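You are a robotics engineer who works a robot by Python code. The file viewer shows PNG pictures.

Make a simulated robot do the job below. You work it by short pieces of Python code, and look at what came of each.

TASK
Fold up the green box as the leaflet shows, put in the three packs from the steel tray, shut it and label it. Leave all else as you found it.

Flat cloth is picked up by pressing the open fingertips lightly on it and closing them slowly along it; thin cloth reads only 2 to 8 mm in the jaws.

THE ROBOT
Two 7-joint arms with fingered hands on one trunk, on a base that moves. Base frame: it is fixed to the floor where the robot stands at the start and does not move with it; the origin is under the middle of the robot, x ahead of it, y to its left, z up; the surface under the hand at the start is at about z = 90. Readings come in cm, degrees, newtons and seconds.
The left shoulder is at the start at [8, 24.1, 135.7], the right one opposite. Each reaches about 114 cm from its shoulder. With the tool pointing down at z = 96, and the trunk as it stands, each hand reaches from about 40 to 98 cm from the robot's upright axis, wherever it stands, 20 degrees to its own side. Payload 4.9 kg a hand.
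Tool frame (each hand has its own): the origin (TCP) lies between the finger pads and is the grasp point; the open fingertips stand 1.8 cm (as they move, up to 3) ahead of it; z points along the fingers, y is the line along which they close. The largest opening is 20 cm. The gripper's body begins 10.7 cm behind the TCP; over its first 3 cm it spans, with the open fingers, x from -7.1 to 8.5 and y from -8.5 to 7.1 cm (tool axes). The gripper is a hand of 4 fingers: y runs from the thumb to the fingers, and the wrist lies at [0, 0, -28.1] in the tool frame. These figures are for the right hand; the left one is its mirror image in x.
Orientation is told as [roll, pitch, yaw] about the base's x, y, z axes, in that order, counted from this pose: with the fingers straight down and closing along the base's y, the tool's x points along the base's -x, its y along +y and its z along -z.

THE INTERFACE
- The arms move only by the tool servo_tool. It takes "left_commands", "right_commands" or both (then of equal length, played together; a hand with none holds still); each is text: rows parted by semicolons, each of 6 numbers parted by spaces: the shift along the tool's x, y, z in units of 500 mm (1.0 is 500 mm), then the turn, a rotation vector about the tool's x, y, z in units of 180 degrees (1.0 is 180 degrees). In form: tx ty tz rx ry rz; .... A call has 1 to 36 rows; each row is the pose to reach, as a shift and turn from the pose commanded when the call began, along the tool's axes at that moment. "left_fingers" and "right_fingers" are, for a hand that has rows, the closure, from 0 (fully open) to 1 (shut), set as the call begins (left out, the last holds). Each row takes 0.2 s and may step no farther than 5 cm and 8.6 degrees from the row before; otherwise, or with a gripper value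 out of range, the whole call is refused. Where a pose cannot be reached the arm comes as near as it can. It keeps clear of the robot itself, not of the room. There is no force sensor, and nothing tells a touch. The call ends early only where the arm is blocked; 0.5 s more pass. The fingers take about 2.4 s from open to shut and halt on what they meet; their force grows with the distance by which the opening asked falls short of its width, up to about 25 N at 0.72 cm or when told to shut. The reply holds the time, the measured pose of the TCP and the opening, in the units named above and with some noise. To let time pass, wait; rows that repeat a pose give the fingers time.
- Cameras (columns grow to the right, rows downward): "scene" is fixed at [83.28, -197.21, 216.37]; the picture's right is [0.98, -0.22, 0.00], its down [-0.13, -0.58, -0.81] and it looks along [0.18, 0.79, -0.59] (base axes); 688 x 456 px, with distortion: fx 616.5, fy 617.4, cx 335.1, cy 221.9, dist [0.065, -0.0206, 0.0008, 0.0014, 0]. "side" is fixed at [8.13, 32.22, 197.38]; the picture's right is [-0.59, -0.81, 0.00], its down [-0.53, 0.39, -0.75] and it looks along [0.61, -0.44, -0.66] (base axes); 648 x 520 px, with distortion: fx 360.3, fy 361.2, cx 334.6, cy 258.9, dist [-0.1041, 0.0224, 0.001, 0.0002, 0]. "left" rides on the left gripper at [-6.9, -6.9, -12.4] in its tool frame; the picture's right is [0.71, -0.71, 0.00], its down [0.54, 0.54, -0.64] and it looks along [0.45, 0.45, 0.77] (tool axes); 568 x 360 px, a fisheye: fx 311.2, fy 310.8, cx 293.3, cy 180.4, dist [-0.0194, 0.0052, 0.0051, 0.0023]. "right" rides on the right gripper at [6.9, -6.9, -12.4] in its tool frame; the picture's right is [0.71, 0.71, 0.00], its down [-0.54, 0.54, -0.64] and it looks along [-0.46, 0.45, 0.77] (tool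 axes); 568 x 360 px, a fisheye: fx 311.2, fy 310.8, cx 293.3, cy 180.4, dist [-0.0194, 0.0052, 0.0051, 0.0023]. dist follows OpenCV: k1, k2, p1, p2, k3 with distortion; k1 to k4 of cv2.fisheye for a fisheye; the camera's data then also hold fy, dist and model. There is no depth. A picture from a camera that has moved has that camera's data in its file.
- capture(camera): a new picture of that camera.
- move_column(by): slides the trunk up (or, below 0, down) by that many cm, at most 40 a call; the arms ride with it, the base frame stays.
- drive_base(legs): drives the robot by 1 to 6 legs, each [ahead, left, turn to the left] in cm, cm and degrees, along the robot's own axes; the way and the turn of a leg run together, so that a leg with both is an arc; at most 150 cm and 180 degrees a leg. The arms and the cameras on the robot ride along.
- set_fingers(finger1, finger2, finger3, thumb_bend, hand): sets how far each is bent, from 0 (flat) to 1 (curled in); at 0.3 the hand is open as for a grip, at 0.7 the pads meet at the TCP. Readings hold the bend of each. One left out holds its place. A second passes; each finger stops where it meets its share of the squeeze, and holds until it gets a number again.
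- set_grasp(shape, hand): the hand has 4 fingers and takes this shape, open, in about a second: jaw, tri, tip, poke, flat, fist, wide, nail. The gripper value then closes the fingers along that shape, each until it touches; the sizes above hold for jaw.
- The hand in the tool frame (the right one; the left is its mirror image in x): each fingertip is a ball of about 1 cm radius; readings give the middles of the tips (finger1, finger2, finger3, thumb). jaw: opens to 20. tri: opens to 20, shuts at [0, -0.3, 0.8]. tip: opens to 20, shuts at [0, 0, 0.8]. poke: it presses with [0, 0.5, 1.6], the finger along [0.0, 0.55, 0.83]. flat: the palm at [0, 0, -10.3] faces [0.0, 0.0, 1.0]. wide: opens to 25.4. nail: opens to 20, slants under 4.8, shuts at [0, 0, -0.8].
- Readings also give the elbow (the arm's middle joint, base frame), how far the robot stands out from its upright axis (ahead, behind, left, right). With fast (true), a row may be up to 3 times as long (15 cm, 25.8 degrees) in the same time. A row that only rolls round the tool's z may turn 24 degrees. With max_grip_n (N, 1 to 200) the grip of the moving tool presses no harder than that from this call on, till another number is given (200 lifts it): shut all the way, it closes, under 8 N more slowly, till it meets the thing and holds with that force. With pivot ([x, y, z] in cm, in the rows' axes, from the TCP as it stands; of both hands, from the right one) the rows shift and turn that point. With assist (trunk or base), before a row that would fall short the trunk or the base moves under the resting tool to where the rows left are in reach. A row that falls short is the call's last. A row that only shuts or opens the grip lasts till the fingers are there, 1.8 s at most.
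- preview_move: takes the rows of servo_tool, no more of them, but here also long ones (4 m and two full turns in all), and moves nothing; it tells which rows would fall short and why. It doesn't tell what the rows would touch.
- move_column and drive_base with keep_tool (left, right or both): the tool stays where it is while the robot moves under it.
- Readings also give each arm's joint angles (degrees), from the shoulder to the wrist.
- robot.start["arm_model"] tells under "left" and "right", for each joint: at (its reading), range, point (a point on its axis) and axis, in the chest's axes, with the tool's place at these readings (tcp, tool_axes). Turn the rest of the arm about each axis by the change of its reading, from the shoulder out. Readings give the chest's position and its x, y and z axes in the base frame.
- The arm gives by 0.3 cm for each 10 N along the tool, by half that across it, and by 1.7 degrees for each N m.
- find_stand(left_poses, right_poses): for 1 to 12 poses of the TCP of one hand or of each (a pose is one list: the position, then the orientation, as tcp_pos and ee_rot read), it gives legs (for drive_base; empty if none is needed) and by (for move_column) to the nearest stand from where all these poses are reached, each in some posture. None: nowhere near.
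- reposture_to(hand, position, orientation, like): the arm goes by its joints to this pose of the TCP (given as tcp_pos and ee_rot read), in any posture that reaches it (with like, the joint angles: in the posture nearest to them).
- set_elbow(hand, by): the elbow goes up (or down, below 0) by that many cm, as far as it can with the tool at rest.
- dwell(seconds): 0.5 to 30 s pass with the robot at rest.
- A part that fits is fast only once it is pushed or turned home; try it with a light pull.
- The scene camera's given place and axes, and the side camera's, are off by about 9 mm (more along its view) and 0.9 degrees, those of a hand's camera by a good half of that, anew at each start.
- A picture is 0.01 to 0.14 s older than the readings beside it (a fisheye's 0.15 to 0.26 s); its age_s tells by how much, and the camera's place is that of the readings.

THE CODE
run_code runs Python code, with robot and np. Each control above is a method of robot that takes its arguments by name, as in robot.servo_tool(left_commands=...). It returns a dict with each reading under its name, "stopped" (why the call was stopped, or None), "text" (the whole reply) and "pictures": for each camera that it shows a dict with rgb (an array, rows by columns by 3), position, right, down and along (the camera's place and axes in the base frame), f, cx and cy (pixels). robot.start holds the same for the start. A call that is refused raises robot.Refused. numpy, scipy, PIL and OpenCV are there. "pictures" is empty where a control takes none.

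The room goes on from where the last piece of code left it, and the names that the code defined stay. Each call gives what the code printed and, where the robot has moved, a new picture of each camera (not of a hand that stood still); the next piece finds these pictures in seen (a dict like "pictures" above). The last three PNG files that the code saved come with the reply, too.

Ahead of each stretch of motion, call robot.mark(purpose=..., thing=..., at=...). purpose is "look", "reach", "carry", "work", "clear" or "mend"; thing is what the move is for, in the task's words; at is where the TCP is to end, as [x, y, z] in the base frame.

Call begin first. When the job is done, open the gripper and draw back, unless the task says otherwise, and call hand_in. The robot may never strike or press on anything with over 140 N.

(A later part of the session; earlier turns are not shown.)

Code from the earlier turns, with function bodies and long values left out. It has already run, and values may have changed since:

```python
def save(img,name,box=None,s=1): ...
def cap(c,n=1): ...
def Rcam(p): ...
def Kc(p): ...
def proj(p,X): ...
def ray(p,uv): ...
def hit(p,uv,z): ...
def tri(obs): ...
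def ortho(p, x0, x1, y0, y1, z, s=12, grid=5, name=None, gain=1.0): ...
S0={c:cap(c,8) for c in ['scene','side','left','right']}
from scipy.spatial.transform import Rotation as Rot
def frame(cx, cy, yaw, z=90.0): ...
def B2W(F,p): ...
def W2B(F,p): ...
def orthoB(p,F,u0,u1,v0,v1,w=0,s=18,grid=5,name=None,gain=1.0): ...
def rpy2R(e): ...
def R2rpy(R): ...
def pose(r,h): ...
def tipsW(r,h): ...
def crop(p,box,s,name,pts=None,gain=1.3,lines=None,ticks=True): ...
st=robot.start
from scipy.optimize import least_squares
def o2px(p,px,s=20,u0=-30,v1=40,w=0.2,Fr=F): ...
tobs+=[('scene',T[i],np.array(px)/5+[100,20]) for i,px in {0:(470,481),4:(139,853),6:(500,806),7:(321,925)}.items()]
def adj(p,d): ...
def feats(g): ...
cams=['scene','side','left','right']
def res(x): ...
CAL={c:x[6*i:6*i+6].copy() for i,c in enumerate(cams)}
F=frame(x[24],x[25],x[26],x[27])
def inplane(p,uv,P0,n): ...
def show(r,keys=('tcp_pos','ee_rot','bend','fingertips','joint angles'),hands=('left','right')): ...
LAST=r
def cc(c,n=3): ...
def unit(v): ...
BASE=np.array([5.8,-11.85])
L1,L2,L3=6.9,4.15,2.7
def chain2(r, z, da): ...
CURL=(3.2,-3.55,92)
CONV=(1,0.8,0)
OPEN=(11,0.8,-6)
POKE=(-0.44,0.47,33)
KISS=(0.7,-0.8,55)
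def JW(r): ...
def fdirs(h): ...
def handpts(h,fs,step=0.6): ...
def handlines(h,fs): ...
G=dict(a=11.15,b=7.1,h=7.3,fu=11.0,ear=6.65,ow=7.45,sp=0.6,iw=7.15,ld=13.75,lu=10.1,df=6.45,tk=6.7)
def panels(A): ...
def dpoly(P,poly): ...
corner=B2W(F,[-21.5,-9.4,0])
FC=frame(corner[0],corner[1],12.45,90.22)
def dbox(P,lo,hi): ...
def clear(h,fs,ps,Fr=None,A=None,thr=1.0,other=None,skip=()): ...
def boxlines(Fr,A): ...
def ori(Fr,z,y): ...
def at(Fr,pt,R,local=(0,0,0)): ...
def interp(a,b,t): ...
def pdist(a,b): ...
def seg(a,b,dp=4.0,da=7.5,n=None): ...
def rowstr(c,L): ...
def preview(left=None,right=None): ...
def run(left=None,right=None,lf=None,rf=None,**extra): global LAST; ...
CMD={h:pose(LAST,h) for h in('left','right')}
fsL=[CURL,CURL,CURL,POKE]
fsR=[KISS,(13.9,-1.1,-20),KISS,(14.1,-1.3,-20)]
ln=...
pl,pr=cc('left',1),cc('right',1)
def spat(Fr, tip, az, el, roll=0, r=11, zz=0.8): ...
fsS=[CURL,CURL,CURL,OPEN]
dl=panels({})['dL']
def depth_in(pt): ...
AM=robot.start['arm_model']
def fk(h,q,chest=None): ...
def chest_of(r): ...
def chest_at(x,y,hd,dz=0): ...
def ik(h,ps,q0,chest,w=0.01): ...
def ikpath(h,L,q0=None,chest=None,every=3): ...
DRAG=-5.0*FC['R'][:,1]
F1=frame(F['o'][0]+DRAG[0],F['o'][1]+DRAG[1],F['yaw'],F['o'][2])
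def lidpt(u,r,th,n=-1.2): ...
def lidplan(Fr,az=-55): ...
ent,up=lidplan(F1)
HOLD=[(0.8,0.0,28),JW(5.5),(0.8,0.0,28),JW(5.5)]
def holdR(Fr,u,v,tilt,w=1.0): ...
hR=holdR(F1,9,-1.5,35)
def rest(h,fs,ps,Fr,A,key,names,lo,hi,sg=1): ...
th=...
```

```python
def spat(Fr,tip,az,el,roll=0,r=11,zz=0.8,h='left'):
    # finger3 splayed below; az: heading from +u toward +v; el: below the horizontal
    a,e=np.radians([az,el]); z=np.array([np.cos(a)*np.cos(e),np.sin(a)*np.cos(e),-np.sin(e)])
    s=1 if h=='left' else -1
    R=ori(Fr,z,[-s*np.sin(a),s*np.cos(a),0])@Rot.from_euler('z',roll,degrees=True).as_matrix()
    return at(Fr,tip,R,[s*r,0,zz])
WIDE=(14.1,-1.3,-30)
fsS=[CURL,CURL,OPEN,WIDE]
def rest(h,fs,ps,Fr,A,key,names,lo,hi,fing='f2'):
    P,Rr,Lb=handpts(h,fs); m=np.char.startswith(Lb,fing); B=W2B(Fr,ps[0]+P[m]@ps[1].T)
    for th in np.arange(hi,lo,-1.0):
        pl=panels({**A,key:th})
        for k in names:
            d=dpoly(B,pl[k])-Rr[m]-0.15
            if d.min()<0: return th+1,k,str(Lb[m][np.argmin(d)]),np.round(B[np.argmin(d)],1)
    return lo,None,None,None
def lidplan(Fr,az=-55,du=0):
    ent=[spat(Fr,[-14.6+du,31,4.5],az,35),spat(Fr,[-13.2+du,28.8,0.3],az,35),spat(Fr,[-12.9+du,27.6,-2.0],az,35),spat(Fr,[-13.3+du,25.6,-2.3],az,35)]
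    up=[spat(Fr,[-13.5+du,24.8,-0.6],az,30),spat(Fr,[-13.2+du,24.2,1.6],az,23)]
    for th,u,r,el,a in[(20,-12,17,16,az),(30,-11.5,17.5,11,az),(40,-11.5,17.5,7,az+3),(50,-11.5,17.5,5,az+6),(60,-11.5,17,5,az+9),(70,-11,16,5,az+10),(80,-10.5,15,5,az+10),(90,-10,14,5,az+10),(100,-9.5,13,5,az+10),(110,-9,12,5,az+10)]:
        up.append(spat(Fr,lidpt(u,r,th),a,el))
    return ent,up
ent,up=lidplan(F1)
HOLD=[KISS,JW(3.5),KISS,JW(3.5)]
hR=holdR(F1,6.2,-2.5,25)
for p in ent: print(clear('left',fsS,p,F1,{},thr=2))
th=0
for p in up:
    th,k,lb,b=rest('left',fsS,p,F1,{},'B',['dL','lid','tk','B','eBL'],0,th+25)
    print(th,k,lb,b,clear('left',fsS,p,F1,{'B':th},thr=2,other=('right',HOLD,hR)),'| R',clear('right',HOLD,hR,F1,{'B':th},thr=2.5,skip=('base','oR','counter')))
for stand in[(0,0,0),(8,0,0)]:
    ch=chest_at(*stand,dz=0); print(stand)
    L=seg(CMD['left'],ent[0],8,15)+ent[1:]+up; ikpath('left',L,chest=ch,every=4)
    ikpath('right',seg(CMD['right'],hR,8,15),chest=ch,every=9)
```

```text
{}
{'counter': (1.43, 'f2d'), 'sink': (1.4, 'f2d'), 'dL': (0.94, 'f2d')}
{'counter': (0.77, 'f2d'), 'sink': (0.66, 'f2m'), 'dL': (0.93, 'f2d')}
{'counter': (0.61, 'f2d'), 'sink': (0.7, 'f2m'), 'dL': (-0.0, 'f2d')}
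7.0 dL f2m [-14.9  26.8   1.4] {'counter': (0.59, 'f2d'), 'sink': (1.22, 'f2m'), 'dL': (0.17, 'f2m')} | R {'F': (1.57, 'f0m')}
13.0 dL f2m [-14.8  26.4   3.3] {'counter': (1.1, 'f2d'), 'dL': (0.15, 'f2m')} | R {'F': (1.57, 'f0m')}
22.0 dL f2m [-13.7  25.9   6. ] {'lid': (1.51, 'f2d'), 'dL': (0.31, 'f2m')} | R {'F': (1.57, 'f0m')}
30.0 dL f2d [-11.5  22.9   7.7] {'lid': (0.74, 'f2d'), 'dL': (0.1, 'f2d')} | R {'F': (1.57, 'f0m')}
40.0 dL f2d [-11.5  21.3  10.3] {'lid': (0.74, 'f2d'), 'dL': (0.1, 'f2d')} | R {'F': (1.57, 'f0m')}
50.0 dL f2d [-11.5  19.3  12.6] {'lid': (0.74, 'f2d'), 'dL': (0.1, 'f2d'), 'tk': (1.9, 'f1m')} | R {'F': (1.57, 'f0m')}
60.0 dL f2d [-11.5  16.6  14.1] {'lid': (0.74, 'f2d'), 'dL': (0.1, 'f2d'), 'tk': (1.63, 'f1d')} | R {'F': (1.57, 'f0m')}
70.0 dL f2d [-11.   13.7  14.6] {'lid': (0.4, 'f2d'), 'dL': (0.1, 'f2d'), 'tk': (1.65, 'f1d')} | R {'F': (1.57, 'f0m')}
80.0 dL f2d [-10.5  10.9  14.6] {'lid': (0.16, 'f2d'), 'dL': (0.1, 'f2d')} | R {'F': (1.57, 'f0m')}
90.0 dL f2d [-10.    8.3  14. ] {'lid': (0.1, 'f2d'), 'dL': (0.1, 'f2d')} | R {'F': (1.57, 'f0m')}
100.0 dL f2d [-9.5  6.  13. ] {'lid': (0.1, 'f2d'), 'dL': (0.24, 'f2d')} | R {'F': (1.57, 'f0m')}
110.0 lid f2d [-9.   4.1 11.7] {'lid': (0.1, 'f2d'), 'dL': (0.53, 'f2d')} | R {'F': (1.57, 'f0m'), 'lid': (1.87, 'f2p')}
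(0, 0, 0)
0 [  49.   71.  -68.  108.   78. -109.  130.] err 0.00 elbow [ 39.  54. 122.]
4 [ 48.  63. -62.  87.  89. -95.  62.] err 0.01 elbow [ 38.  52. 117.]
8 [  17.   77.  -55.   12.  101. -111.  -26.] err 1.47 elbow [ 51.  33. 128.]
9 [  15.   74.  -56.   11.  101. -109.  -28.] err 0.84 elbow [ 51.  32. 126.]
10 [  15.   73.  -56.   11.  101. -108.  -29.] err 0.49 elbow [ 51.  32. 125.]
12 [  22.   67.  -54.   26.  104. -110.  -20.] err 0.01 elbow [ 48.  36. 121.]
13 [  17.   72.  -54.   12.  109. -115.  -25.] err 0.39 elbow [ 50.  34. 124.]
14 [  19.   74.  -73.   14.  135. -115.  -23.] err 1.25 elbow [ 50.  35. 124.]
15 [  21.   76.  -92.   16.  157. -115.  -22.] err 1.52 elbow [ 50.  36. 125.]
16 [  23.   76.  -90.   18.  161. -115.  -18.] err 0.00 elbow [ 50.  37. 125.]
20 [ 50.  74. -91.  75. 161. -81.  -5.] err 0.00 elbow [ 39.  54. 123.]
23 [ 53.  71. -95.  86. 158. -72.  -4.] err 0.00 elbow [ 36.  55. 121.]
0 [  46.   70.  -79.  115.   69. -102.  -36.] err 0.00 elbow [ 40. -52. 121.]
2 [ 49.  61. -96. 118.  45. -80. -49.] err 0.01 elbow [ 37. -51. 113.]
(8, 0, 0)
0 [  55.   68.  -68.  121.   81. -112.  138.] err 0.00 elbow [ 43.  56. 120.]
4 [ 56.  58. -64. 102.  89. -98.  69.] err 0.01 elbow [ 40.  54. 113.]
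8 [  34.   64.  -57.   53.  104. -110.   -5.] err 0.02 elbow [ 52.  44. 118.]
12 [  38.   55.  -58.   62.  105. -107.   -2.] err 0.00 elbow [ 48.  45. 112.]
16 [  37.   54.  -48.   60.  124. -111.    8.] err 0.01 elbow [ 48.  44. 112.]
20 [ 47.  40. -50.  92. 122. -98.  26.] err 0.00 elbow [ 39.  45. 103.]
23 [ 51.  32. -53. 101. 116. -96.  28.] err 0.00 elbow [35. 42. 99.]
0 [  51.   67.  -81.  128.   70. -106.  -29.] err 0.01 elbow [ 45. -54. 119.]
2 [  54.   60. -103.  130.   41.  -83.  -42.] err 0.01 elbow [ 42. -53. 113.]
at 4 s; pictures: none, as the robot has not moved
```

```python
def frontpt(u,s,th,n=-1.2):
    a=np.radians(th); return [u,-7.1-s*np.cos(a)+n*np.sin(a),s*np.sin(a)+n*np.cos(a)]
def frontplan(Fr,az=35,u=-5,last=115):
    ent=[spat(Fr,[u-2,-17.5,2],az,10),spat(Fr,[u-1.5,-16.5,-2.2],az,5),spat(Fr,[u,-12,-2.4],az,5)]
    up=[spat(Fr,frontpt(u,4.9,th),az,3) for th in np.linspace(0,last,9)]
    return ent,up
e2,u2=frontplan(F1)
HOLD2=[CONV,JW(3.5),CONV,JW(3.5)]
hR2=holdR(F1,6.2,0,3)
for p in e2: print(clear('left',fsS,p,F1,{'B':90},thr=2))
th=0
for p in u2:
    th,k,lb,b=rest('left',fsS,p,F1,{'B':90},'F',['F','eFL'],0,th+25)
    print(th,k,lb,b,clear('left',fsS,p,F1,{'B':90,'F':th},thr=2,other=('right',HOLD2,hR2)),'| R',clear('right',HOLD2,hR2,F1,{'B':90,'F':th},thr=1.5,skip=('base','oR','counter')))
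for stand,dz in[((4,0,0),8),((6,0,0),8),((6,0,0),15),((5,-4,-8),8)]:
    ch=chest_at(*stand,dz=dz); print(stand,dz)
    L=seg(CMD['left'],ent[0],8,15)+ent[1:]+up+seg(up[-1],e2[0],8,15)+e2[1:]+u2; ikpath('left',L,chest=ch,every=4)
    ikpath('right',seg(CMD['right'],hR,8,15)+[hR2],chest=ch,every=2)
print(e2[2][0]-28.1*e2[2][1][:,2])
```

```text
{}
{'F': (1.94, 'f2d')}
{'counter': (1.99, 'f2d'), 'F': (-0.43, 'f2m'), 'eFL': (0.5, 'f2p')}
13.0 F f2m [ -9.5 -15.1   0.7] {'counter': (1.99, 'f2d'), 'F': (0.17, 'f2m'), 'eFL': (0.69, 'f2p')} | R {'lid': (0.79, 'body')}
20.0 F f2m [ -8.7 -14.7   1.5] {'F': (0.15, 'f2m'), 'eFL': (1.02, 'f2p')} | R {'lid': (0.79, 'body')}
29.0 F f2d [ -5.  -12.    1.3] {'F': (0.12, 'f2d'), 'eFL': (1.27, 'f2m')} | R {'lid': (0.79, 'body')}
43.0 F f2d [ -5.  -11.5   2.5] {'F': (0.09, 'f2d'), 'eFL': (1.72, 'f2m')} | R {'lid': (0.79, 'body')}
58.0 F f2d [ -5.  -10.7   3.5] {'F': (0.14, 'f2d')} | R {'lid': (0.79, 'body')}
72.0 F f2d [-5.  -9.8  4.3] {'F': (0.11, 'f2d')} | R {'lid': (0.79, 'body')}
86.0 F f2d [-5.  -8.6  4.8] {'F': (0.08, 'f2d')} | R {'lid': (0.79, 'body')}
101.0 F f2d [-5.  -7.4  5. ] {'F': (0.13, 'f2d')} | R {'F': (1.01, 'f0p'), 'lid': (0.79, 'body')}
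115.0 F f2d [-5.  -6.1  4.9] {'F': (0.1, 'f2d')} | R {'F': (-0.21, 'f0p'), 'lid': (0.79, 'body')}
(4, 0, 0) 8
0 [  56.   64.  -76.  115.   72. -105.  131.] err 0.01 elbow [ 38.  55. 125.]
4 [ 55.  57. -70.  93.  86. -90.  61.] err 0.01 elbow [ 37.  53. 121.]
8 [  21.   70.  -60.   20.  104. -108.  -27.] err 0.13 elbow [ 53.  36. 130.]
12 [  28.   60.  -60.   36.  105. -105.  -20.] err 0.00 elbow [ 49.  39. 123.]
14 [  20.   66.  -61.   15.  120. -115.  -27.] err 0.25 elbow [ 52.  35. 127.]
15 [  22.   68.  -78.   17.  140. -115.  -25.] err 0.46 elbow [ 52.  36. 128.]
16 [  31.   66.  -76.   33.  143. -109.  -17.] err 0.02 elbow [ 49.  42. 126.]
20 [ 53.  57. -80.  78. 141. -85.   2.] err 0.00 elbow [ 38.  52. 120.]
24 [ 71.  47. -94. 103. 128. -63.  10.] err 0.01 elbow [ 26.  53. 113.]
28 [  75.   55. -147.  138.  -51.  -43.  172.] err 0.68 elbow [ 23.  57. 115.]
29 [  55.   48. -147.  137.  -53.  -79.  172.] err 2.14 elbow [ 32.  48. 111.]
30 [  56.   45. -147.  131.  -56.  -76.  172.] err 5.24 elbow [ 30.  47. 109.]
31 [  70.   43. -147.  128.  -57.  -59.  172.] err 3.43 elbow [ 24.  50. 109.]
32 [  70.   43. -147.  129.  -58.  -59.  172.] err 3.85 elbow [ 24.  50. 109.]
33 [  69.   44. -147.  131.  -59.  -61.  172.] err 3.41 elbow [ 24.  50. 109.]
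34 [  69.   45. -147.  132.  -59.  -61.  172.] err 2.88 elbow [ 24.  50. 109.]
35 [  71.   45. -147.  133.  -59.  -60.  172.] err 2.30 elbow [ 24.  51. 110.]
36 [  73.   45. -147.  133.  -59.  -58.  172.] err 1.68 elbow [ 23.  51. 110.]
37 [  76.   45. -147.  134.  -59.  -55.  172.] err 1.07 elbow [ 21.  52. 110.]
38 [  79.   45. -147.  134.  -60.  -52.  172.] err 0.50 elbow [ 20.  52. 109.]
40 [  83.   44. -146.  132.  -59.  -46.  172.] err 0.00 elbow [ 18.  52. 109.]
0 [ 51.  64. -88. 120.  62. -98. -35.] err 0.01 elbow [ 40. -53. 124.]
2 [  53.   57. -107.  118.   37.  -74.  -47.] err 0.01 elbow [ 37. -51. 118.]
3 [ 35.  62. -95. 100.  60. -88. -52.] err 0.01 elbow [ 46. -44. 122.]
(6, 0, 0) 8
0 [  57.   64.  -77.  118.   73. -106.  133.] err 0.01 elbow [ 39.  56. 125.]
4 [ 58.  56. -72.  97.  86. -91.  62.] err 0.01 elbow [ 38.  54. 120.]
8 [  28.   65.  -62.   36.  104. -106.  -19.] err 0.04 elbow [ 52.  40. 127.]
12 [  33.   57.  -62.   46.  105. -104.  -16.] err 0.00 elbow [ 48.  42. 121.]
16 [  33.   57.  -54.   43.  124. -112.   -7.] err 0.01 elbow [ 48.  42. 121.]
20 [ 48.  41. -57.  82. 121. -98.  14.] err 0.00 elbow [ 37.  45. 111.]
24 [ 64.  17. -62. 106. 101. -92.  24.] err 0.01 elbow [ 24.  36. 101.]
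28 [ 55. -58. -29. 139.  57. -76.  -2.] err 0.01 elbow [ -5.  -7. 117.]
32 [ 44. -57. -28. 127.  75. -48. -17.] err 0.00 elbow [-10.  -2. 116.]
36 [ 45. -58. -31. 133.  68. -50. -10.] err 0.00 elbow [-10.  -3. 117.]
40 [ 50. -53. -34. 134.  62. -52.  -2.] err 0.00 elbow [ -6.  -3. 114.]
0 [ 53.  64. -89. 123.  62. -99. -33.] err 0.01 elbow [ 42. -54. 124.]
2 [  54.   57. -109.  121.   35.  -75.  -45.] err 0.01 elbow [ 39. -52. 118.]
3 [ 37.  62. -97. 103.  59. -88. -50.] err 0.01 elbow [ 48. -44. 122.]
(6, 0, 0) 15
0 [  60.   61.  -84.  116.   67. -100.  130.] err 0.01 elbow [ 37.  56. 129.]
4 [ 59.  55. -79.  93.  85. -84.  57.] err 0.01 elbow [ 36.  54. 126.]
8 [  20.   66.  -65.   16.  106. -104.  -32.] err 0.24 elbow [ 54.  35. 134.]
12 [  26.   58.  -65.   29.  107. -102.  -28.] err 0.01 elbow [ 50.  38. 128.]
14 [  19.   62.  -59.   11.  114. -113.  -34.] err 0.88 elbow [ 53.  34. 132.]
15 [  20.   63.  -70.   13.  129. -115.  -31.] err 1.00 elbow [ 53.  35. 132.]
16 [  28.   60.  -68.   26.  132. -112.  -22.] err 0.03 elbow [ 51.  39. 130.]
20 [ 53.  46. -73.  76. 128. -92.   1.] err 0.00 elbow [ 37.  48. 120.]
24 [ 77.  30. -90.  99. 113. -77.  10.] err 0.02 elbow [ 23.  45. 112.]
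28 [  65.   57. -147.  131.  126.   47.    2.] err 4.07 elbow [ 31.  55. 123.]
29 [  26.   55. -147.  127.  133.  101.   14.] err 3.55 elbow [ 46.  37. 122.]
30 [  23.   50. -147.  117.  128.  102.   18.] err 5.51 elbow [ 44.  35. 120.]
31 [  39.   50. -147.  116.  122.   84.   16.] err 4.12 elbow [ 40.  43. 119.]
32 [  38.   50. -147.  116.  120.   86.   16.] err 4.46 elbow [ 40.  42. 119.]
33 [  38.   51. -147.  119.  121.   87.   15.] err 4.22 elbow [ 41.  42. 120.]
34 [  39.   52. -147.  121.  121.   87.   14.] err 3.91 elbow [ 41.  43. 120.]
35 [  41.   53. -147.  122.  121.   85.   14.] err 3.55 elbow [ 41.  44. 121.]
36 [  44.   54. -147.  124.  120.   82.   13.] err 3.13 elbow [ 40.  46. 121.]
37 [  48.   54. -147.  125.  119.   79.   12.] err 2.66 elbow [ 39.  48. 122.]
38 [  51.   54. -147.  125.  118.   75.   12.] err 2.15 elbow [ 37.  49. 122.]
39 [  55.   54. -147.  125.  117.   71.   12.] err 1.62 elbow [ 35.  51. 122.]
40 [  58.   54. -147.  124.  115.   67.   13.] err 1.10 elbow [ 34.  52. 122.]
0 [ 55.  61. -97. 120.  56. -93. -35.] err 0.01 elbow [ 40. -54. 129.]
2 [  55.   54. -115.  114.   30.  -68.  -45.] err 0.01 elbow [ 37. -51. 123.]
3 [  36.   58. -101.   97.   55.  -82.  -52.] err 0.02 elbow [ 47. -43. 127.]
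(5, -4, -8) 8
0 [  73.   62.  -77.  121.   73. -107.  128.] err 0.01 elbow [ 37.  53. 124.]
4 [ 71.  55. -71.  98.  87. -94.  58.] err 0.01 elbow [ 36.  51. 119.]
8 [  43.   64.  -63.   40.  104. -109.  -19.] err 0.03 elbow [ 52.  39. 126.]
12 [  47.   56.  -64.   49.  105. -107.  -16.] err 0.00 elbow [ 48.  40. 120.]
16 [  49.   59.  -66.   46.  132. -112.  -10.] err 0.01 elbow [ 48.  41. 122.]
20 [ 67.  47. -70.  84. 130. -96.  10.] err 0.00 elbow [ 37.  46. 114.]
24 [ 91.  30. -85. 108. 114. -84.  19.] err 0.01 elbow [ 23.  41. 105.]
28 [  93.   62. -147.  143.  137.   33.  -12.] err 4.60 elbow [ 22.  56. 120.]
29 [  33.   62. -147.  142.  137.  112.   10.] err 5.72 elbow [ 51.  33. 119.]
30 [  29.   58. -147.  133.  134.  115.   14.] err 8.19 elbow [ 51.  29. 117.]
31 [  52.   58. -147.  132.  128.   87.    8.] err 6.89 elbow [ 43.  42. 117.]
32 [  51.   58. -147.  133.  127.   90.    9.] err 7.23 elbow [ 44.  42. 117.]
33 [  51.   59. -147.  135.  127.   90.    8.] err 6.87 elbow [ 44.  42. 117.]
34 [  53.   59. -147.  136.  127.   89.    7.] err 6.43 elbow [ 44.  43. 118.]
35 [  56.   60. -147.  138.  126.   85.    6.] err 5.92 elbow [ 43.  45. 118.]
36 [  61.   61. -147.  139.  125.   80.    5.] err 5.34 elbow [ 40.  47. 119.]
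37 [  66.   61. -147.  140.  124.   74.    4.] err 4.69 elbow [ 38.  49. 119.]
38 [  71.   61. -147.  139.  123.   69.    4.] err 3.99 elbow [ 35.  51. 119.]
39 [  76.   61. -147.  139.  122.   63.    4.] err 3.29 elbow [ 32.  52. 119.]
40 [  79.   60. -147.  138.  120.   59.    5.] err 2.63 elbow [ 30.  53. 118.]
0 [ 36.  65. -87. 115.  62. -97. -33.] err 0.01 elbow [ 42. -54. 125.]
2 [  36.   57. -103.  113.   37.  -74.  -44.] err 0.01 elbow [ 39. -52. 119.]
3 [ 19.  62. -93.  93.  61. -87. -52.] err 0.01 elbow [ 47. -44. 123.]
[ 27.14  10.08 101.48]
at 4 s; pictures: none, as the robot has not moved
```

```python
robot.mark(purpose='reach',thing='green box',at=[float(v) for v in holdR(F,6.2,-2.5,25)[0]])
r=robot.set_fingers(finger1=0.74,finger2=0.61,finger3=0.74,thumb_bend=0.61,hand='right')
r=robot.set_fingers(finger3=0.3,thumb_bend=0.1,hand='left')
r=robot.drive_base(legs=[[6,0,0]]); LAST=r; show(r); print(r['robot x, y, heading'],r['chest position'])
CMD={h:pose(r,h) for h in('left','right')}
h0=holdR(F,6.2,-2.5,25,w=2.2)
l0=spat(F1,[-16,30,9],-45,42)
nR=seg(CMD['right'],h0,n=16); nL=seg(CMD['left'],l0,n=17)
print(pdist(CMD['right'],h0),pdist(CMD['left'],l0))
print(preview(left=nL+seg(l0,ent[0])+ent[1:]+up,right=nR))
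for a,b in zip(nL[::2],(nR+nR[-1:])[::2]): print(clear('left',fsS,a,F,{},thr=4,other=('right',HOLD,b)))
```

```text
t 8.7 stopped None
left ('tcp_pos', [70.49, 24.16, 112.64]) ('ee_rot', [0.0, 0.0, 0.0]) ('bend', [0.75, 0.75, 0.48, 0.13]) ('fingertips', [[-3.35, -0.01, -3.77], [-0.02, 3.38, -3.88], [6.54, 0.0, 0.2], [0.03, -14.85, -1.47]]) ('joint angles', [47.6, 72.8, -68.4, 110.2, 79.9, -115.5, 147.0])
right ('tcp_pos', [70.25, -21.12, 111.36]) ('ee_rot', [0.0, 0.2, -0.1]) ('bend', [0.71, 0.61, 0.71, 0.61]) ('fingertips', [[0.8, 0.02, 0.56], [0.0, 3.2, 0.84], [-0.82, 0.04, 0.56], [0.04, -3.16, 0.83]]) ('joint angles', [46.0, 74.5, -72.0, 110.6, 80.8, -111.8, -29.7])
[6.15, -0.13, -0.0] [6.66, -0.02, 135.59]
(np.float64(22.9630356129862), np.float64(37.74747258310284)) (np.float64(12.715150982936244), np.float64(113.96405113152746))
every row is in reach
left fingertips at the last pose, as now bent (base frame): [[65.3, 11.9, 116.9], [68.6, 11.3, 113.5], [64.3, 8.9, 106.6], [50.5, 14.2, 113.4]]
right fingertips at the last pose, as now bent (base frame): [[69.8, -7.2, 92.5], [69.1, -3.9, 92.6], [71.1, -6.5, 93.2], [72.1, -9.6, 92.6]]
{}
{}
{}
{}
{}
{}
{}
{}
{}
at 9 s; pictures: scene, right, left, side
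```

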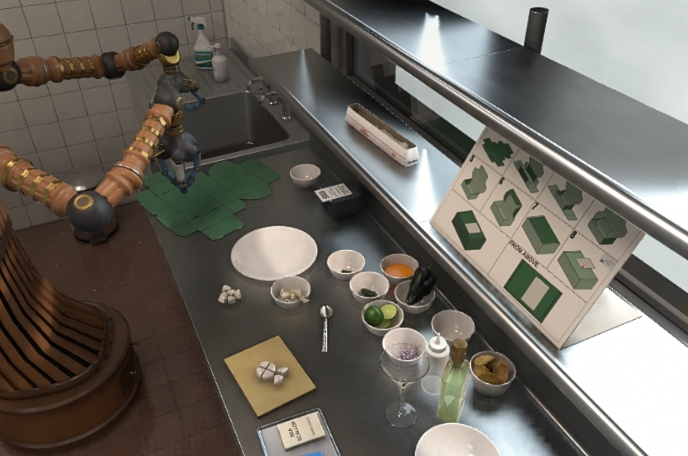

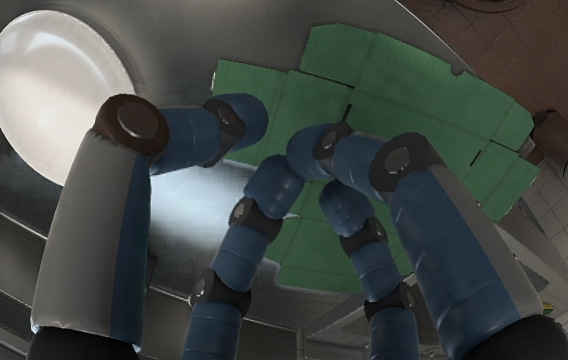

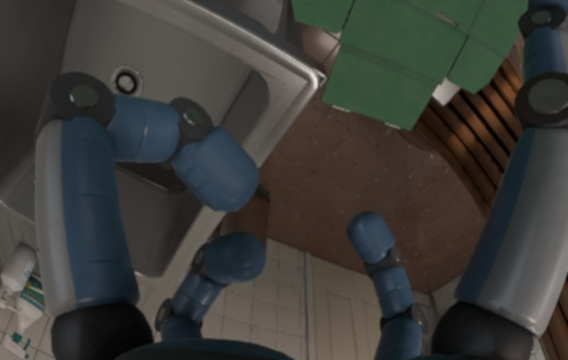

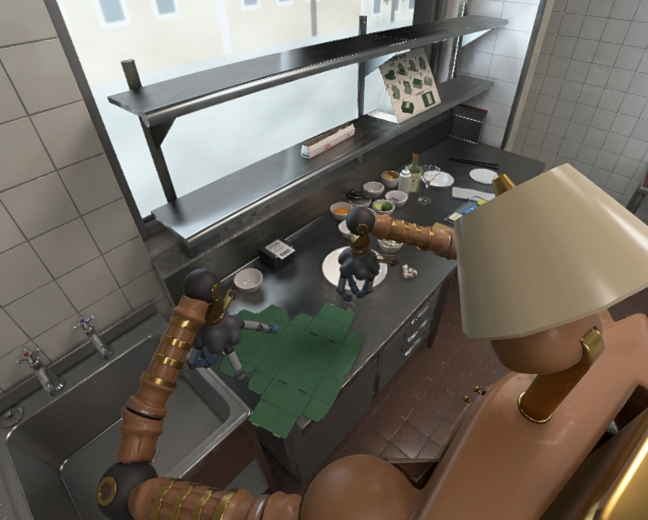

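```python
VL=[cap('left',2)]; VR=[S0['right'],cap('right',2)]
r=robot.set_fingers(finger3=0.3,hand='left'); show(r,hands=['left'])
r=robot.set_fingers(finger1=0.82,finger3=0.82,hand='right'); show(r); LAST=r
```

```text
t 10.0 stopped None
left ('tcp_pos', [70.44, 24.16, 112.66]) ('ee_rot', [0.0, 0.0, 0.0]) ('bend', [0.75, 0.75, 0.4, 0.13]) ('fingertips', [[-3.35, -0.01, -3.77], [-0.02, 3.38, -3.88], [8.45, -0.01, 0.93], [0.03, -14.85, -1.47]]) ('joint angles', [47.6, 72.8, -68.4, 110.2, 79.8, -115.5, 146.9])
t 11.3 stopped None
left ('tcp_pos', [70.44, 24.16, 112.66]) ('ee_rot', [0.0, 0.0, 0.0]) ('bend', [0.75, 0.75, 0.32, 0.13]) ('fingertips', [[-3.35, -0.01, -3.77], [-0.02, 3.38, -3.88], [10.41, 0.01, 0.96], [0.03, -14.85, -1.47]]) ('joint angles', [47.6, 72.8, -68.4, 110.2, 79.8, -115.5, 146.9])
right ('tcp_pos', [70.21, -21.13, 111.37]) ('ee_rot', [0.0, 0.1, -0.1]) ('bend', [0.72, 0.61, 0.72, 0.61]) ('fingertips', [[0.72, -0.02, 0.48], [0.0, 3.2, 0.84], [-0.59, -0.02, 0.47], [0.04, -3.16, 0.83]]) ('joint angles', [46.0, 74.5, -72.0, 110.5, 80.8, -111.8, -29.7])
at 11 s; pictures: scene, side
```

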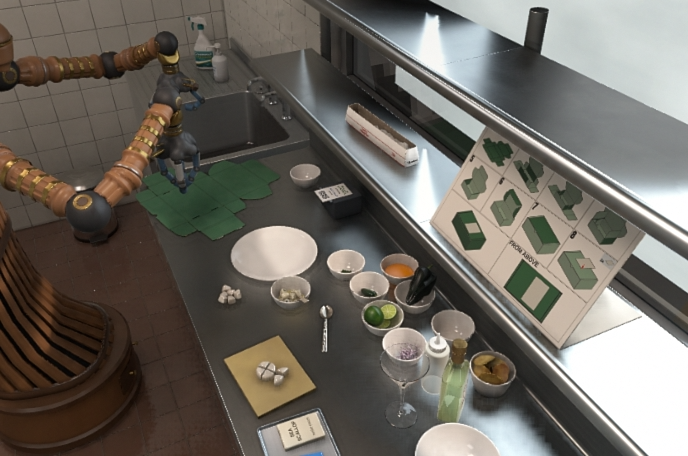

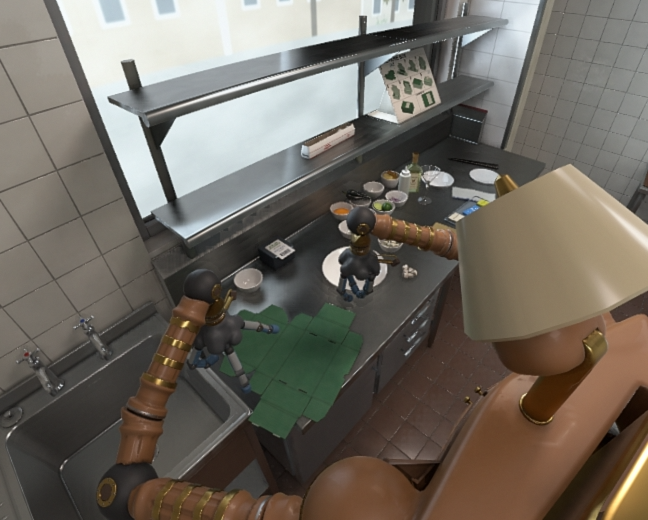

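```python
robot.mark(purpose='reach',thing='green box',at=[float(v) for v in h0[0]])
r=run(left=nL,right=nR); show(r,keys=('bend','fingertips'))
print(W2B(F,tipsW(r,'right'))); print(W2B(F1,tipsW(r,'left')))
VL.append(cap('left',3)); VR.append(cap('right',3))
crop(adj(VL[-1],CAL['left']),(0,0,568,360),2.2,'a.png',None,1.5,boxlines(F,{}))
crop(adj(VR[-1],CAL['right']),(0,0,568,360),2.2,'b.png',None,1.5,boxlines(F,{}))
crop(adj(VL[0],CAL['left']),(200,0,568,200),3.5,'c.png',None,1.5,boxlines(F,{}))
```

```text
left err [-0.06 -0.08 -0.  ] 0.5 pos [ 81.78  20.55 108.11] j [42.2, 66.7, -63.9, 69.2, 107.0, -98.6, 10.4]
right err [-0.03  0.01 -0.01] 0.2 pos [70.21 -6.9  93.32] j [47.1, 67.4, -99.4, 121.3, 47.1, -77.2, -41.6]
t 15.2 stopped None
left ('bend', [0.75, 0.75, 0.3, 0.11]) ('fingertips', [[-3.35, -0.01, -3.77], [-0.02, 3.38, -3.88], [11.02, 0.01, 0.76], [0.02, -14.68, -1.53]])
right ('bend', [0.72, 0.61, 0.72, 0.61]) ('fingertips', [[0.72, -0.02, 0.48], [0.0, 3.2, 0.84], [-0.59, -0.02, 0.47], [0.04, -3.16, 0.83]])
[[ 6.2  -3.31  2.18]
 [ 2.98 -2.51  2.15]
 [ 6.2  -2.13  2.74]
 [ 9.34 -2.54  2.16]]
[[-11.58  25.54  22.72]
 [-10.78  29.56  20.3 ]
 [-15.92  29.94   8.98]
 [-22.43  15.65  18.73]]
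at 15 s; pictures: scene, right, left, side, a.png, b.png, c.png
```

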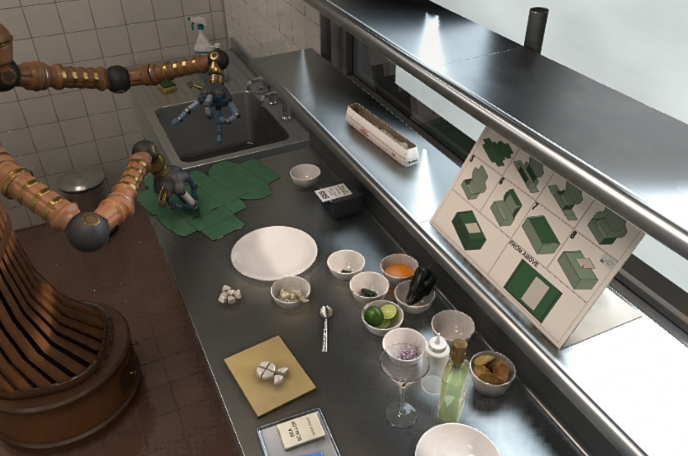

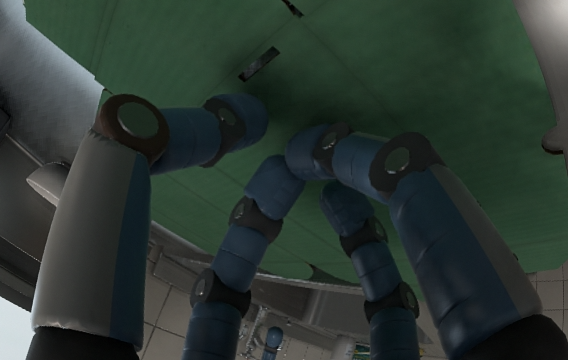

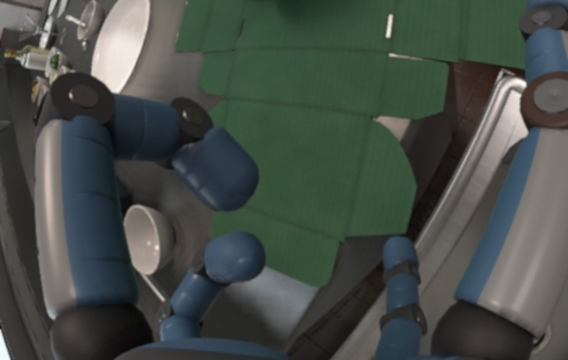

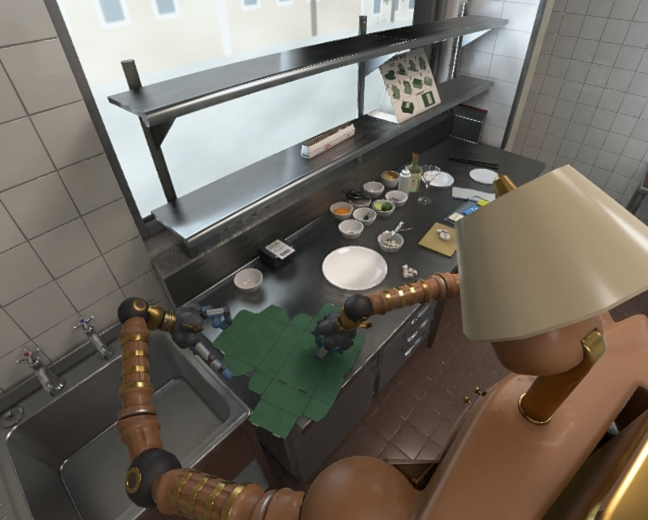

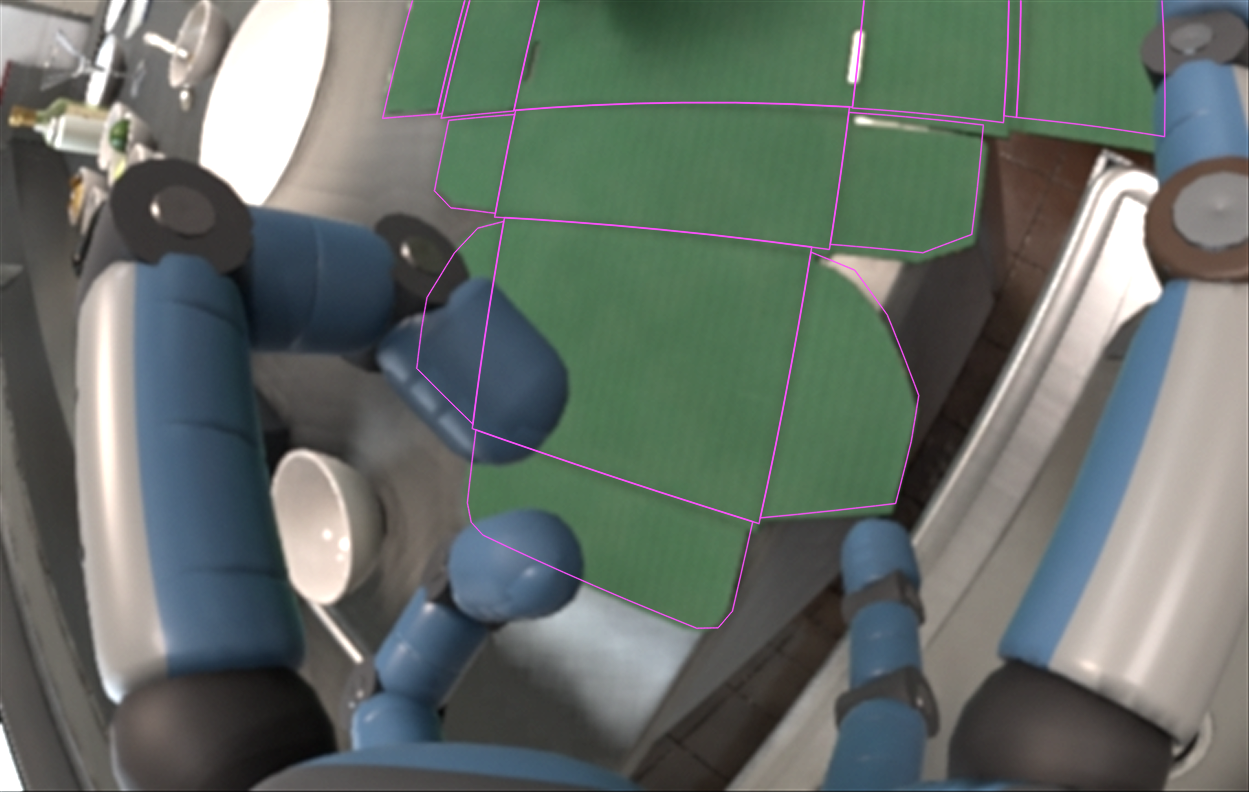

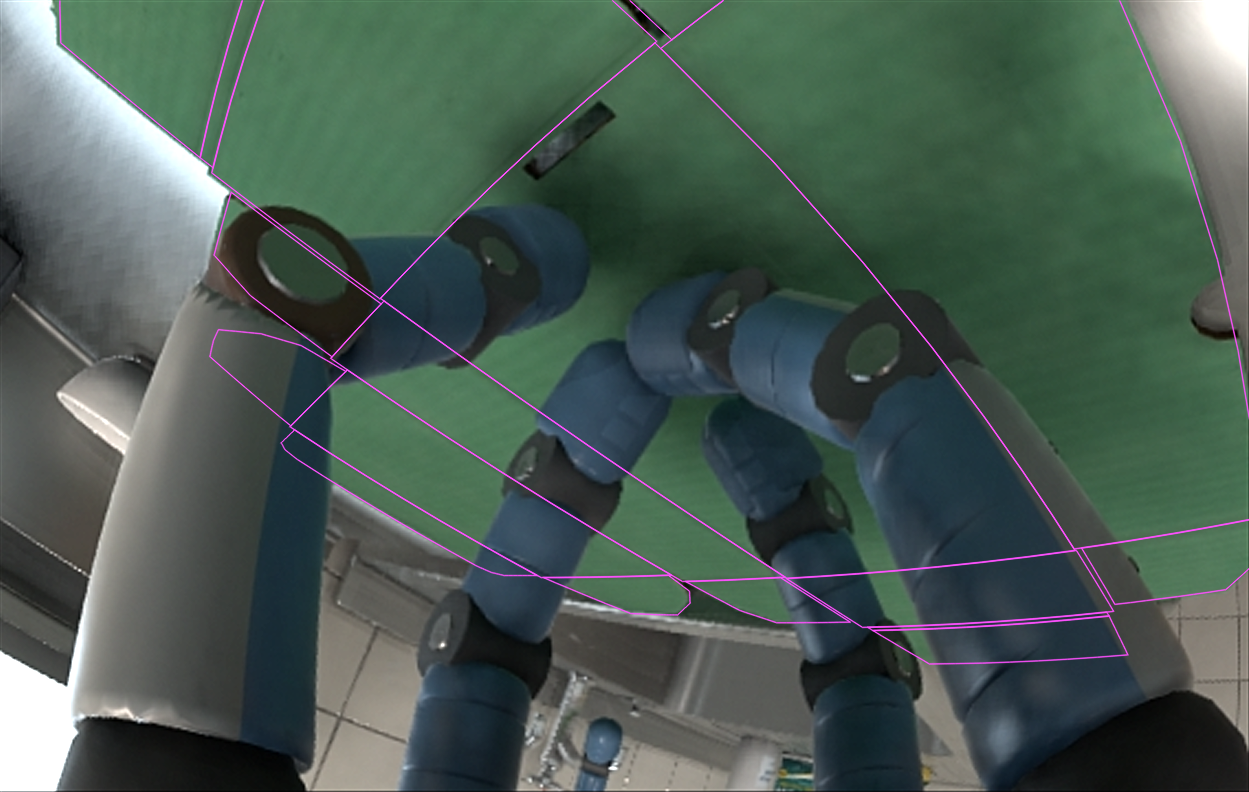

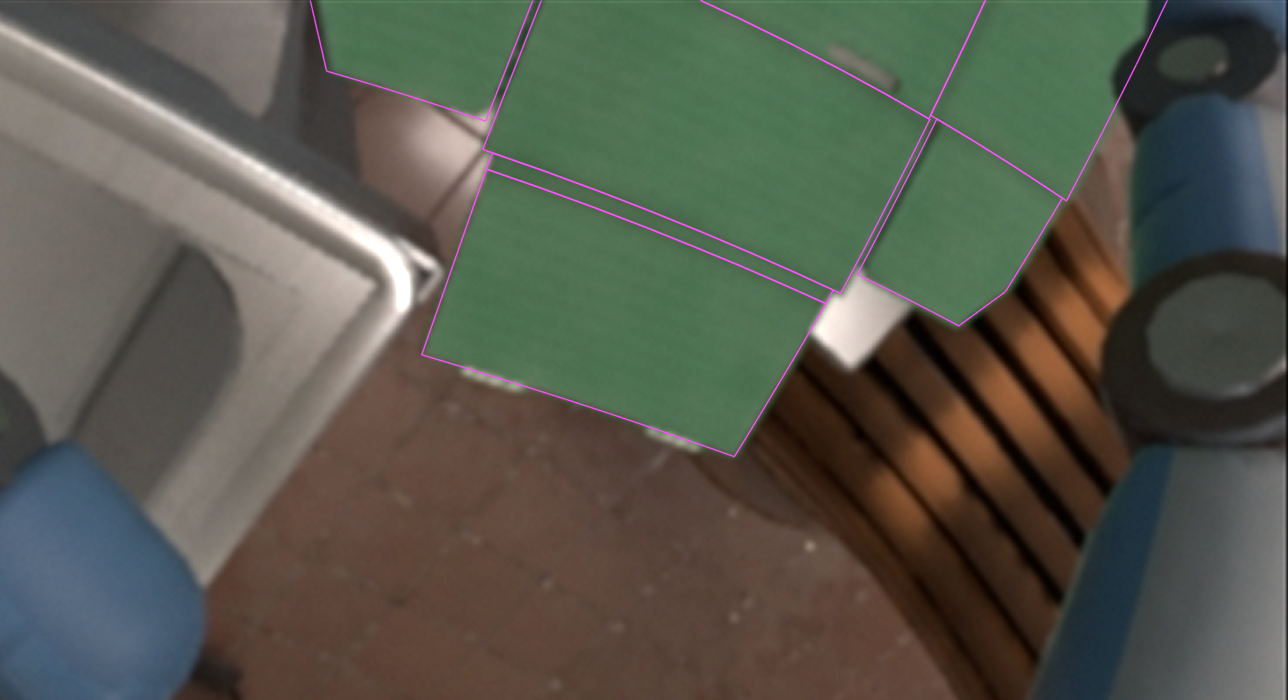

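```python
from scipy.ndimage import map_coordinates, gaussian_filter
def chroma(p):
    a=p['rgb'].astype(float); return gaussian_filter(a[...,1]-(a[...,0]+a[...,2])/2,0.5), a.sum(2)
def edge_samples(A,names=None,step=0.7):
    S=[]
    for k,pl in panels(A).items():
        if names and k not in names: continue
        for i in range(len(pl)):
            n=int(np.linalg.norm(pl[(i+1)%len(pl)]-pl[i])/step)
            for t in (np.arange(n)+.5)/max(n,1): S.append((k,i,t))
    return S
def spos(S,A):
    pl=panels(A); return np.array([pl[k][i]*(1-t)+pl[k][(i+1)%len(pl[k])]*t for k,i,t in S])
def find_edges(p,Fr,A,names=None,rng=5):
    S=edge_samples(A,names); pl=panels(A); X=spos(S,A)
    T_=np.array([unit(pl[k][(i+1)%len(pl[k])]-pl[k][i]) for k,i,t in S]); Cn=np.array([pl[k].mean(0) for k,i,t in S])
    uv=proj(p,B2W(Fr,X)); tv=proj(p,B2W(Fr,X+.1*T_))-uv; tv/=np.linalg.norm(tv,axis=1)[:,None]; nv=np.c_[tv[:,1],-tv[:,0]]
    cv_=proj(p,B2W(Fr,X+.05*(Cn-X)))-uv; nv*=-np.sign((cv_*nv).sum(1))[:,None]
    c,l=chroma(p); H,W_=c.shape; ts=np.arange(-rng-2,rng+2.01,.25); out=[]
    for s,a,n in zip(S,uv,nv):
        q=a+ts[:,None]*n
        if q.min()<1 or q[:,0].max()>W_-2 or q[:,1].max()>H-2: continue
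        pr=map_coordinates(c,[q[:,1],q[:,0]],order=1); lu=map_coordinates(l,[q[:,1],q[:,0]],order=1)
        g=pr[4:]-pr[:-4]; j=np.argmin(g[6:-6])+8
        ci,co=pr[j-8],pr[j+8]
        if ci/(lu[j-8]+5)<0.09 or co>0.35*ci or ci<8: continue
        rgb=p['rgb'][int(q[j+8,1]),int(q[j+8,0])].astype(float)
        if rgb[2]>1.35*rgb[0]+3: continue
        mid=(ci+co)/2; k=j-8+np.argmax(pr[j-8:j+9]<mid); t=ts[k-1]+.25*(pr[k-1]-mid)/(pr[k-1]-pr[k]+1e-9)
        out.append((s,a+t*n,n))
    return [o[0] for o in out],np.array([o[1] for o in out]).reshape(-1,2),np.array([o[2] for o in out]).reshape(-1,2)
VL.insert(0,S0['left'])
views=[('left',v) for v in VL]+[('right',v) for v in VR]+[('side',S0['side']),('scene',S0['scene'])]
xx=np.r_[[*CAL['scene'],*CAL['side'],*CAL['left'],*CAL['right']],F['o'],F['yaw'],1.0]
def unp(x): return {c:x[6*i:6*i+6] for i,c in enumerate(cams)},frame(x[24],x[25],x[27],x[26])
for it,rng in enumerate((8,4,3)):
    D,Fr=unp(xx); E=[find_edges(adj(v,D[c]),Fr,{},rng=rng) for c,v in views]; XS=[spos(e[0],{}) for e in E]
    def f(x):
        D,Fr=unp(x); r=[]
        for (c,v),e,X in zip(views,E,XS):
            r.append(((proj(adj(v,D[c]),B2W(Fr,X*x[28]))-e[1])*e[2]).sum(1)/1.2)
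        for c,X,uv in tobs: r.append((proj(adj(S0[c],D[c]),X)-uv)/0.6)
        for c in cams: r.append(D[c]/(0.6 if c in('scene','side') else 0.3))
        return np.concatenate(r)
    s=least_squares(f,xx,loss='soft_l1'); xx=s.x
    print([len(e[0]) for e in E],np.median(np.abs(s.fun)))
print(xx[:24].reshape(4,6),xx[24:28],'%.4f'%xx[28])
D,Fr=unp(xx)
crop(adj(VL[-1],D['left']),(0,0,568,360),2.2,'a.png',None,1.5,boxlines(Fr,{})+[B2W(FC,[[0,0,0],[0,60,0]]),B2W(FC,[[-30,15.6,0],[-5.3,15.6,0],[-5.3,60,0]])])
crop(adj(VL[1],D['left']),(200,0,568,200),3.5,'c.png',None,1.5,boxlines(Fr,{})+[B2W(FC,[[10,0,0],[0,0,0],[0,60,0]]),B2W(FC,[[-30,15.6,0],[-5.3,15.6,0],[-5.3,60,0]])])
```

```text
[43, 73, 131, 255, 181, 106, 206, 301] 0.2761838061222024
[41, 75, 118, 239, 171, 90, 195, 261] 0.2179688350599946
[41, 72, 121, 239, 165, 88, 190, 256] 0.21357263001256188
[[-0.57 -0.53  0.02  0.07 -0.51  1.07]
 [-0.17  0.5   0.27  0.01 -0.18  0.81]
 [-0.06 -0.51 -0.03 -0.83  0.73 -0.67]
 [-0.13 -0.31  0.81 -0.47 -0.24  0.37]] [69.95 -0.1  90.3  27.95] 1.0024
at 15 s; pictures: a.png, c.png
```

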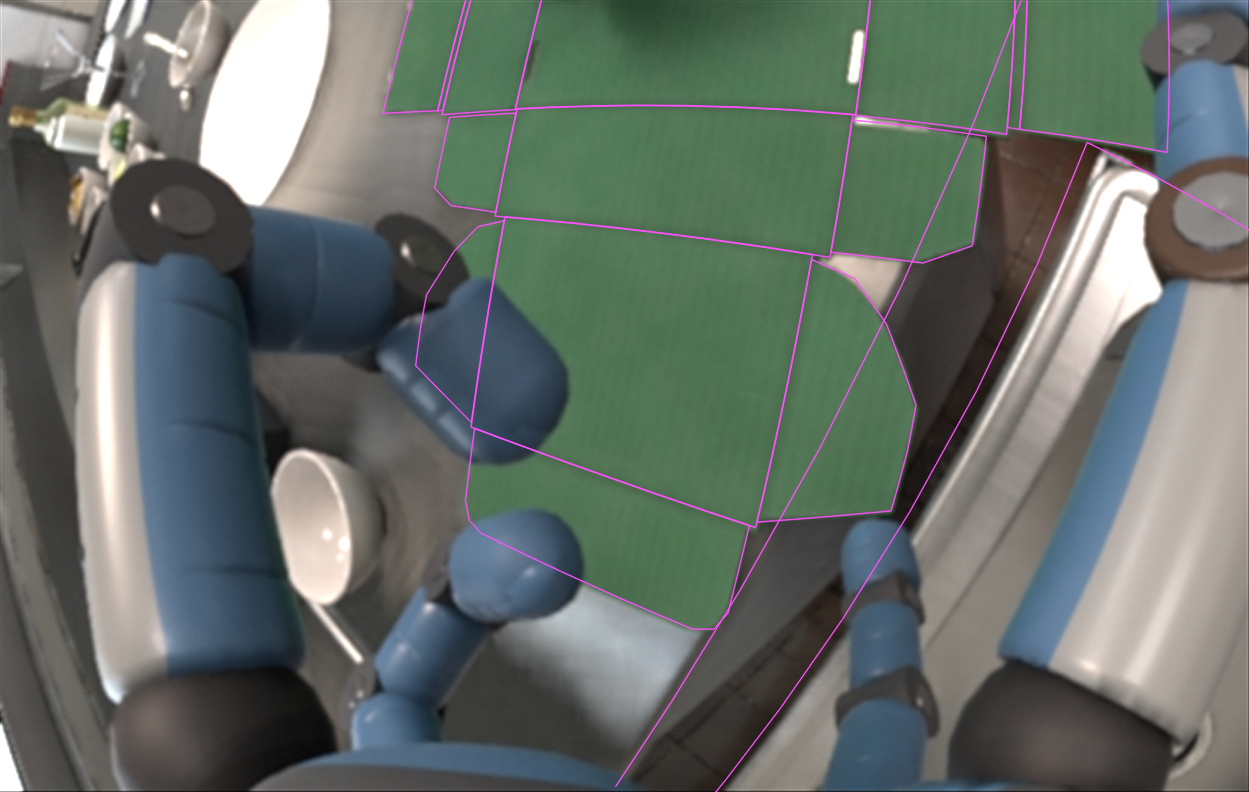

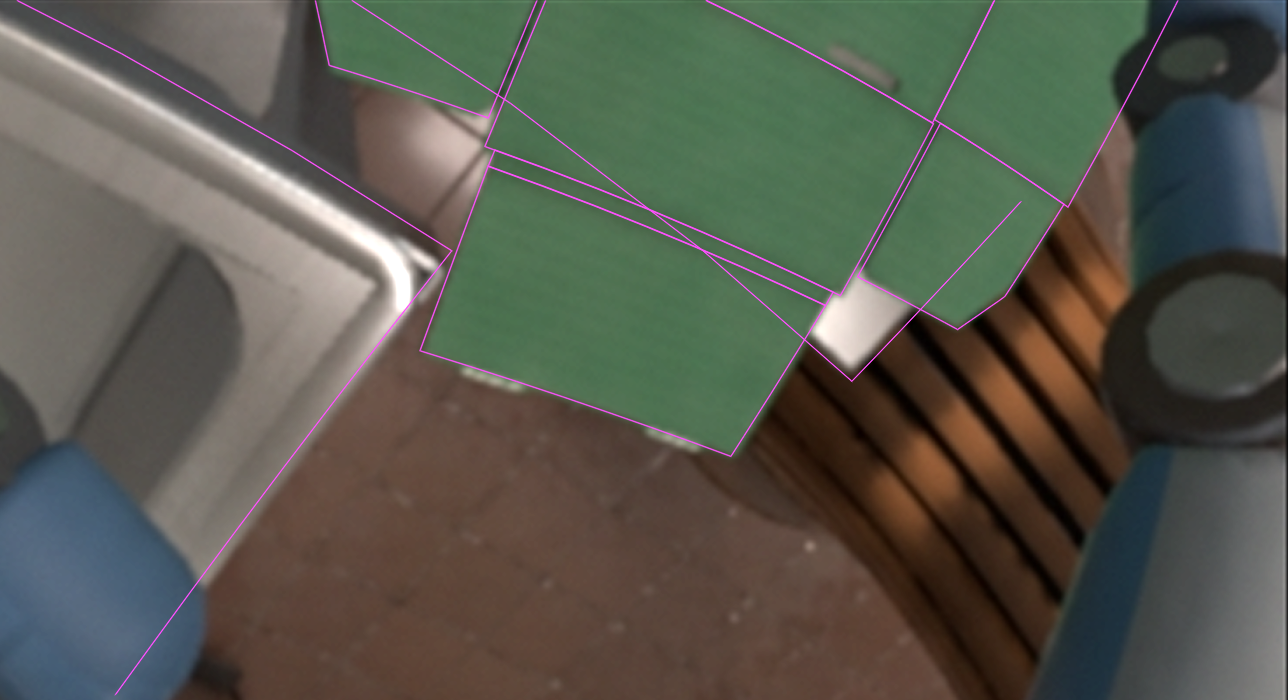

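```python
CAL={c:D[c].copy() for c in cams}; F=Fr
FC=frame(*B2W(FC,[0.15,0.1,0])[:2],12.45,90.13)
hp=holdR(F,6.2,-2.5,25,w=0.65)
robot.mark(purpose='reach',thing='green box',at=[float(v) for v in hp[0]])
r=run(right=seg(CMD['right'],hp,n=3)); show(r,keys=('bend','fingertips'),hands=['right'])
print(W2B(F,tipsW(r,'right')))
```

```text
right err [ 0.   -0.04  0.55] 0.6 pos [70.35 -6.95 92.23] j [47.3, 66.7, -100.4, 120.4, 45.8, -76.2, -42.2]
t 16.3 stopped None
right ('bend', [0.72, 0.61, 0.72, 0.61]) ('fingertips', [[0.72, -0.02, 0.48], [-0.07, 3.15, 0.76], [-0.59, -0.02, 0.47], [0.04, -3.16, 0.83]])
[[ 6.26 -3.3   1.19]
 [ 3.09 -2.49  1.25]
 [ 6.25 -2.12  1.76]
 [ 9.4  -2.51  1.18]]
at 16 s; pictures: scene, right, side
```

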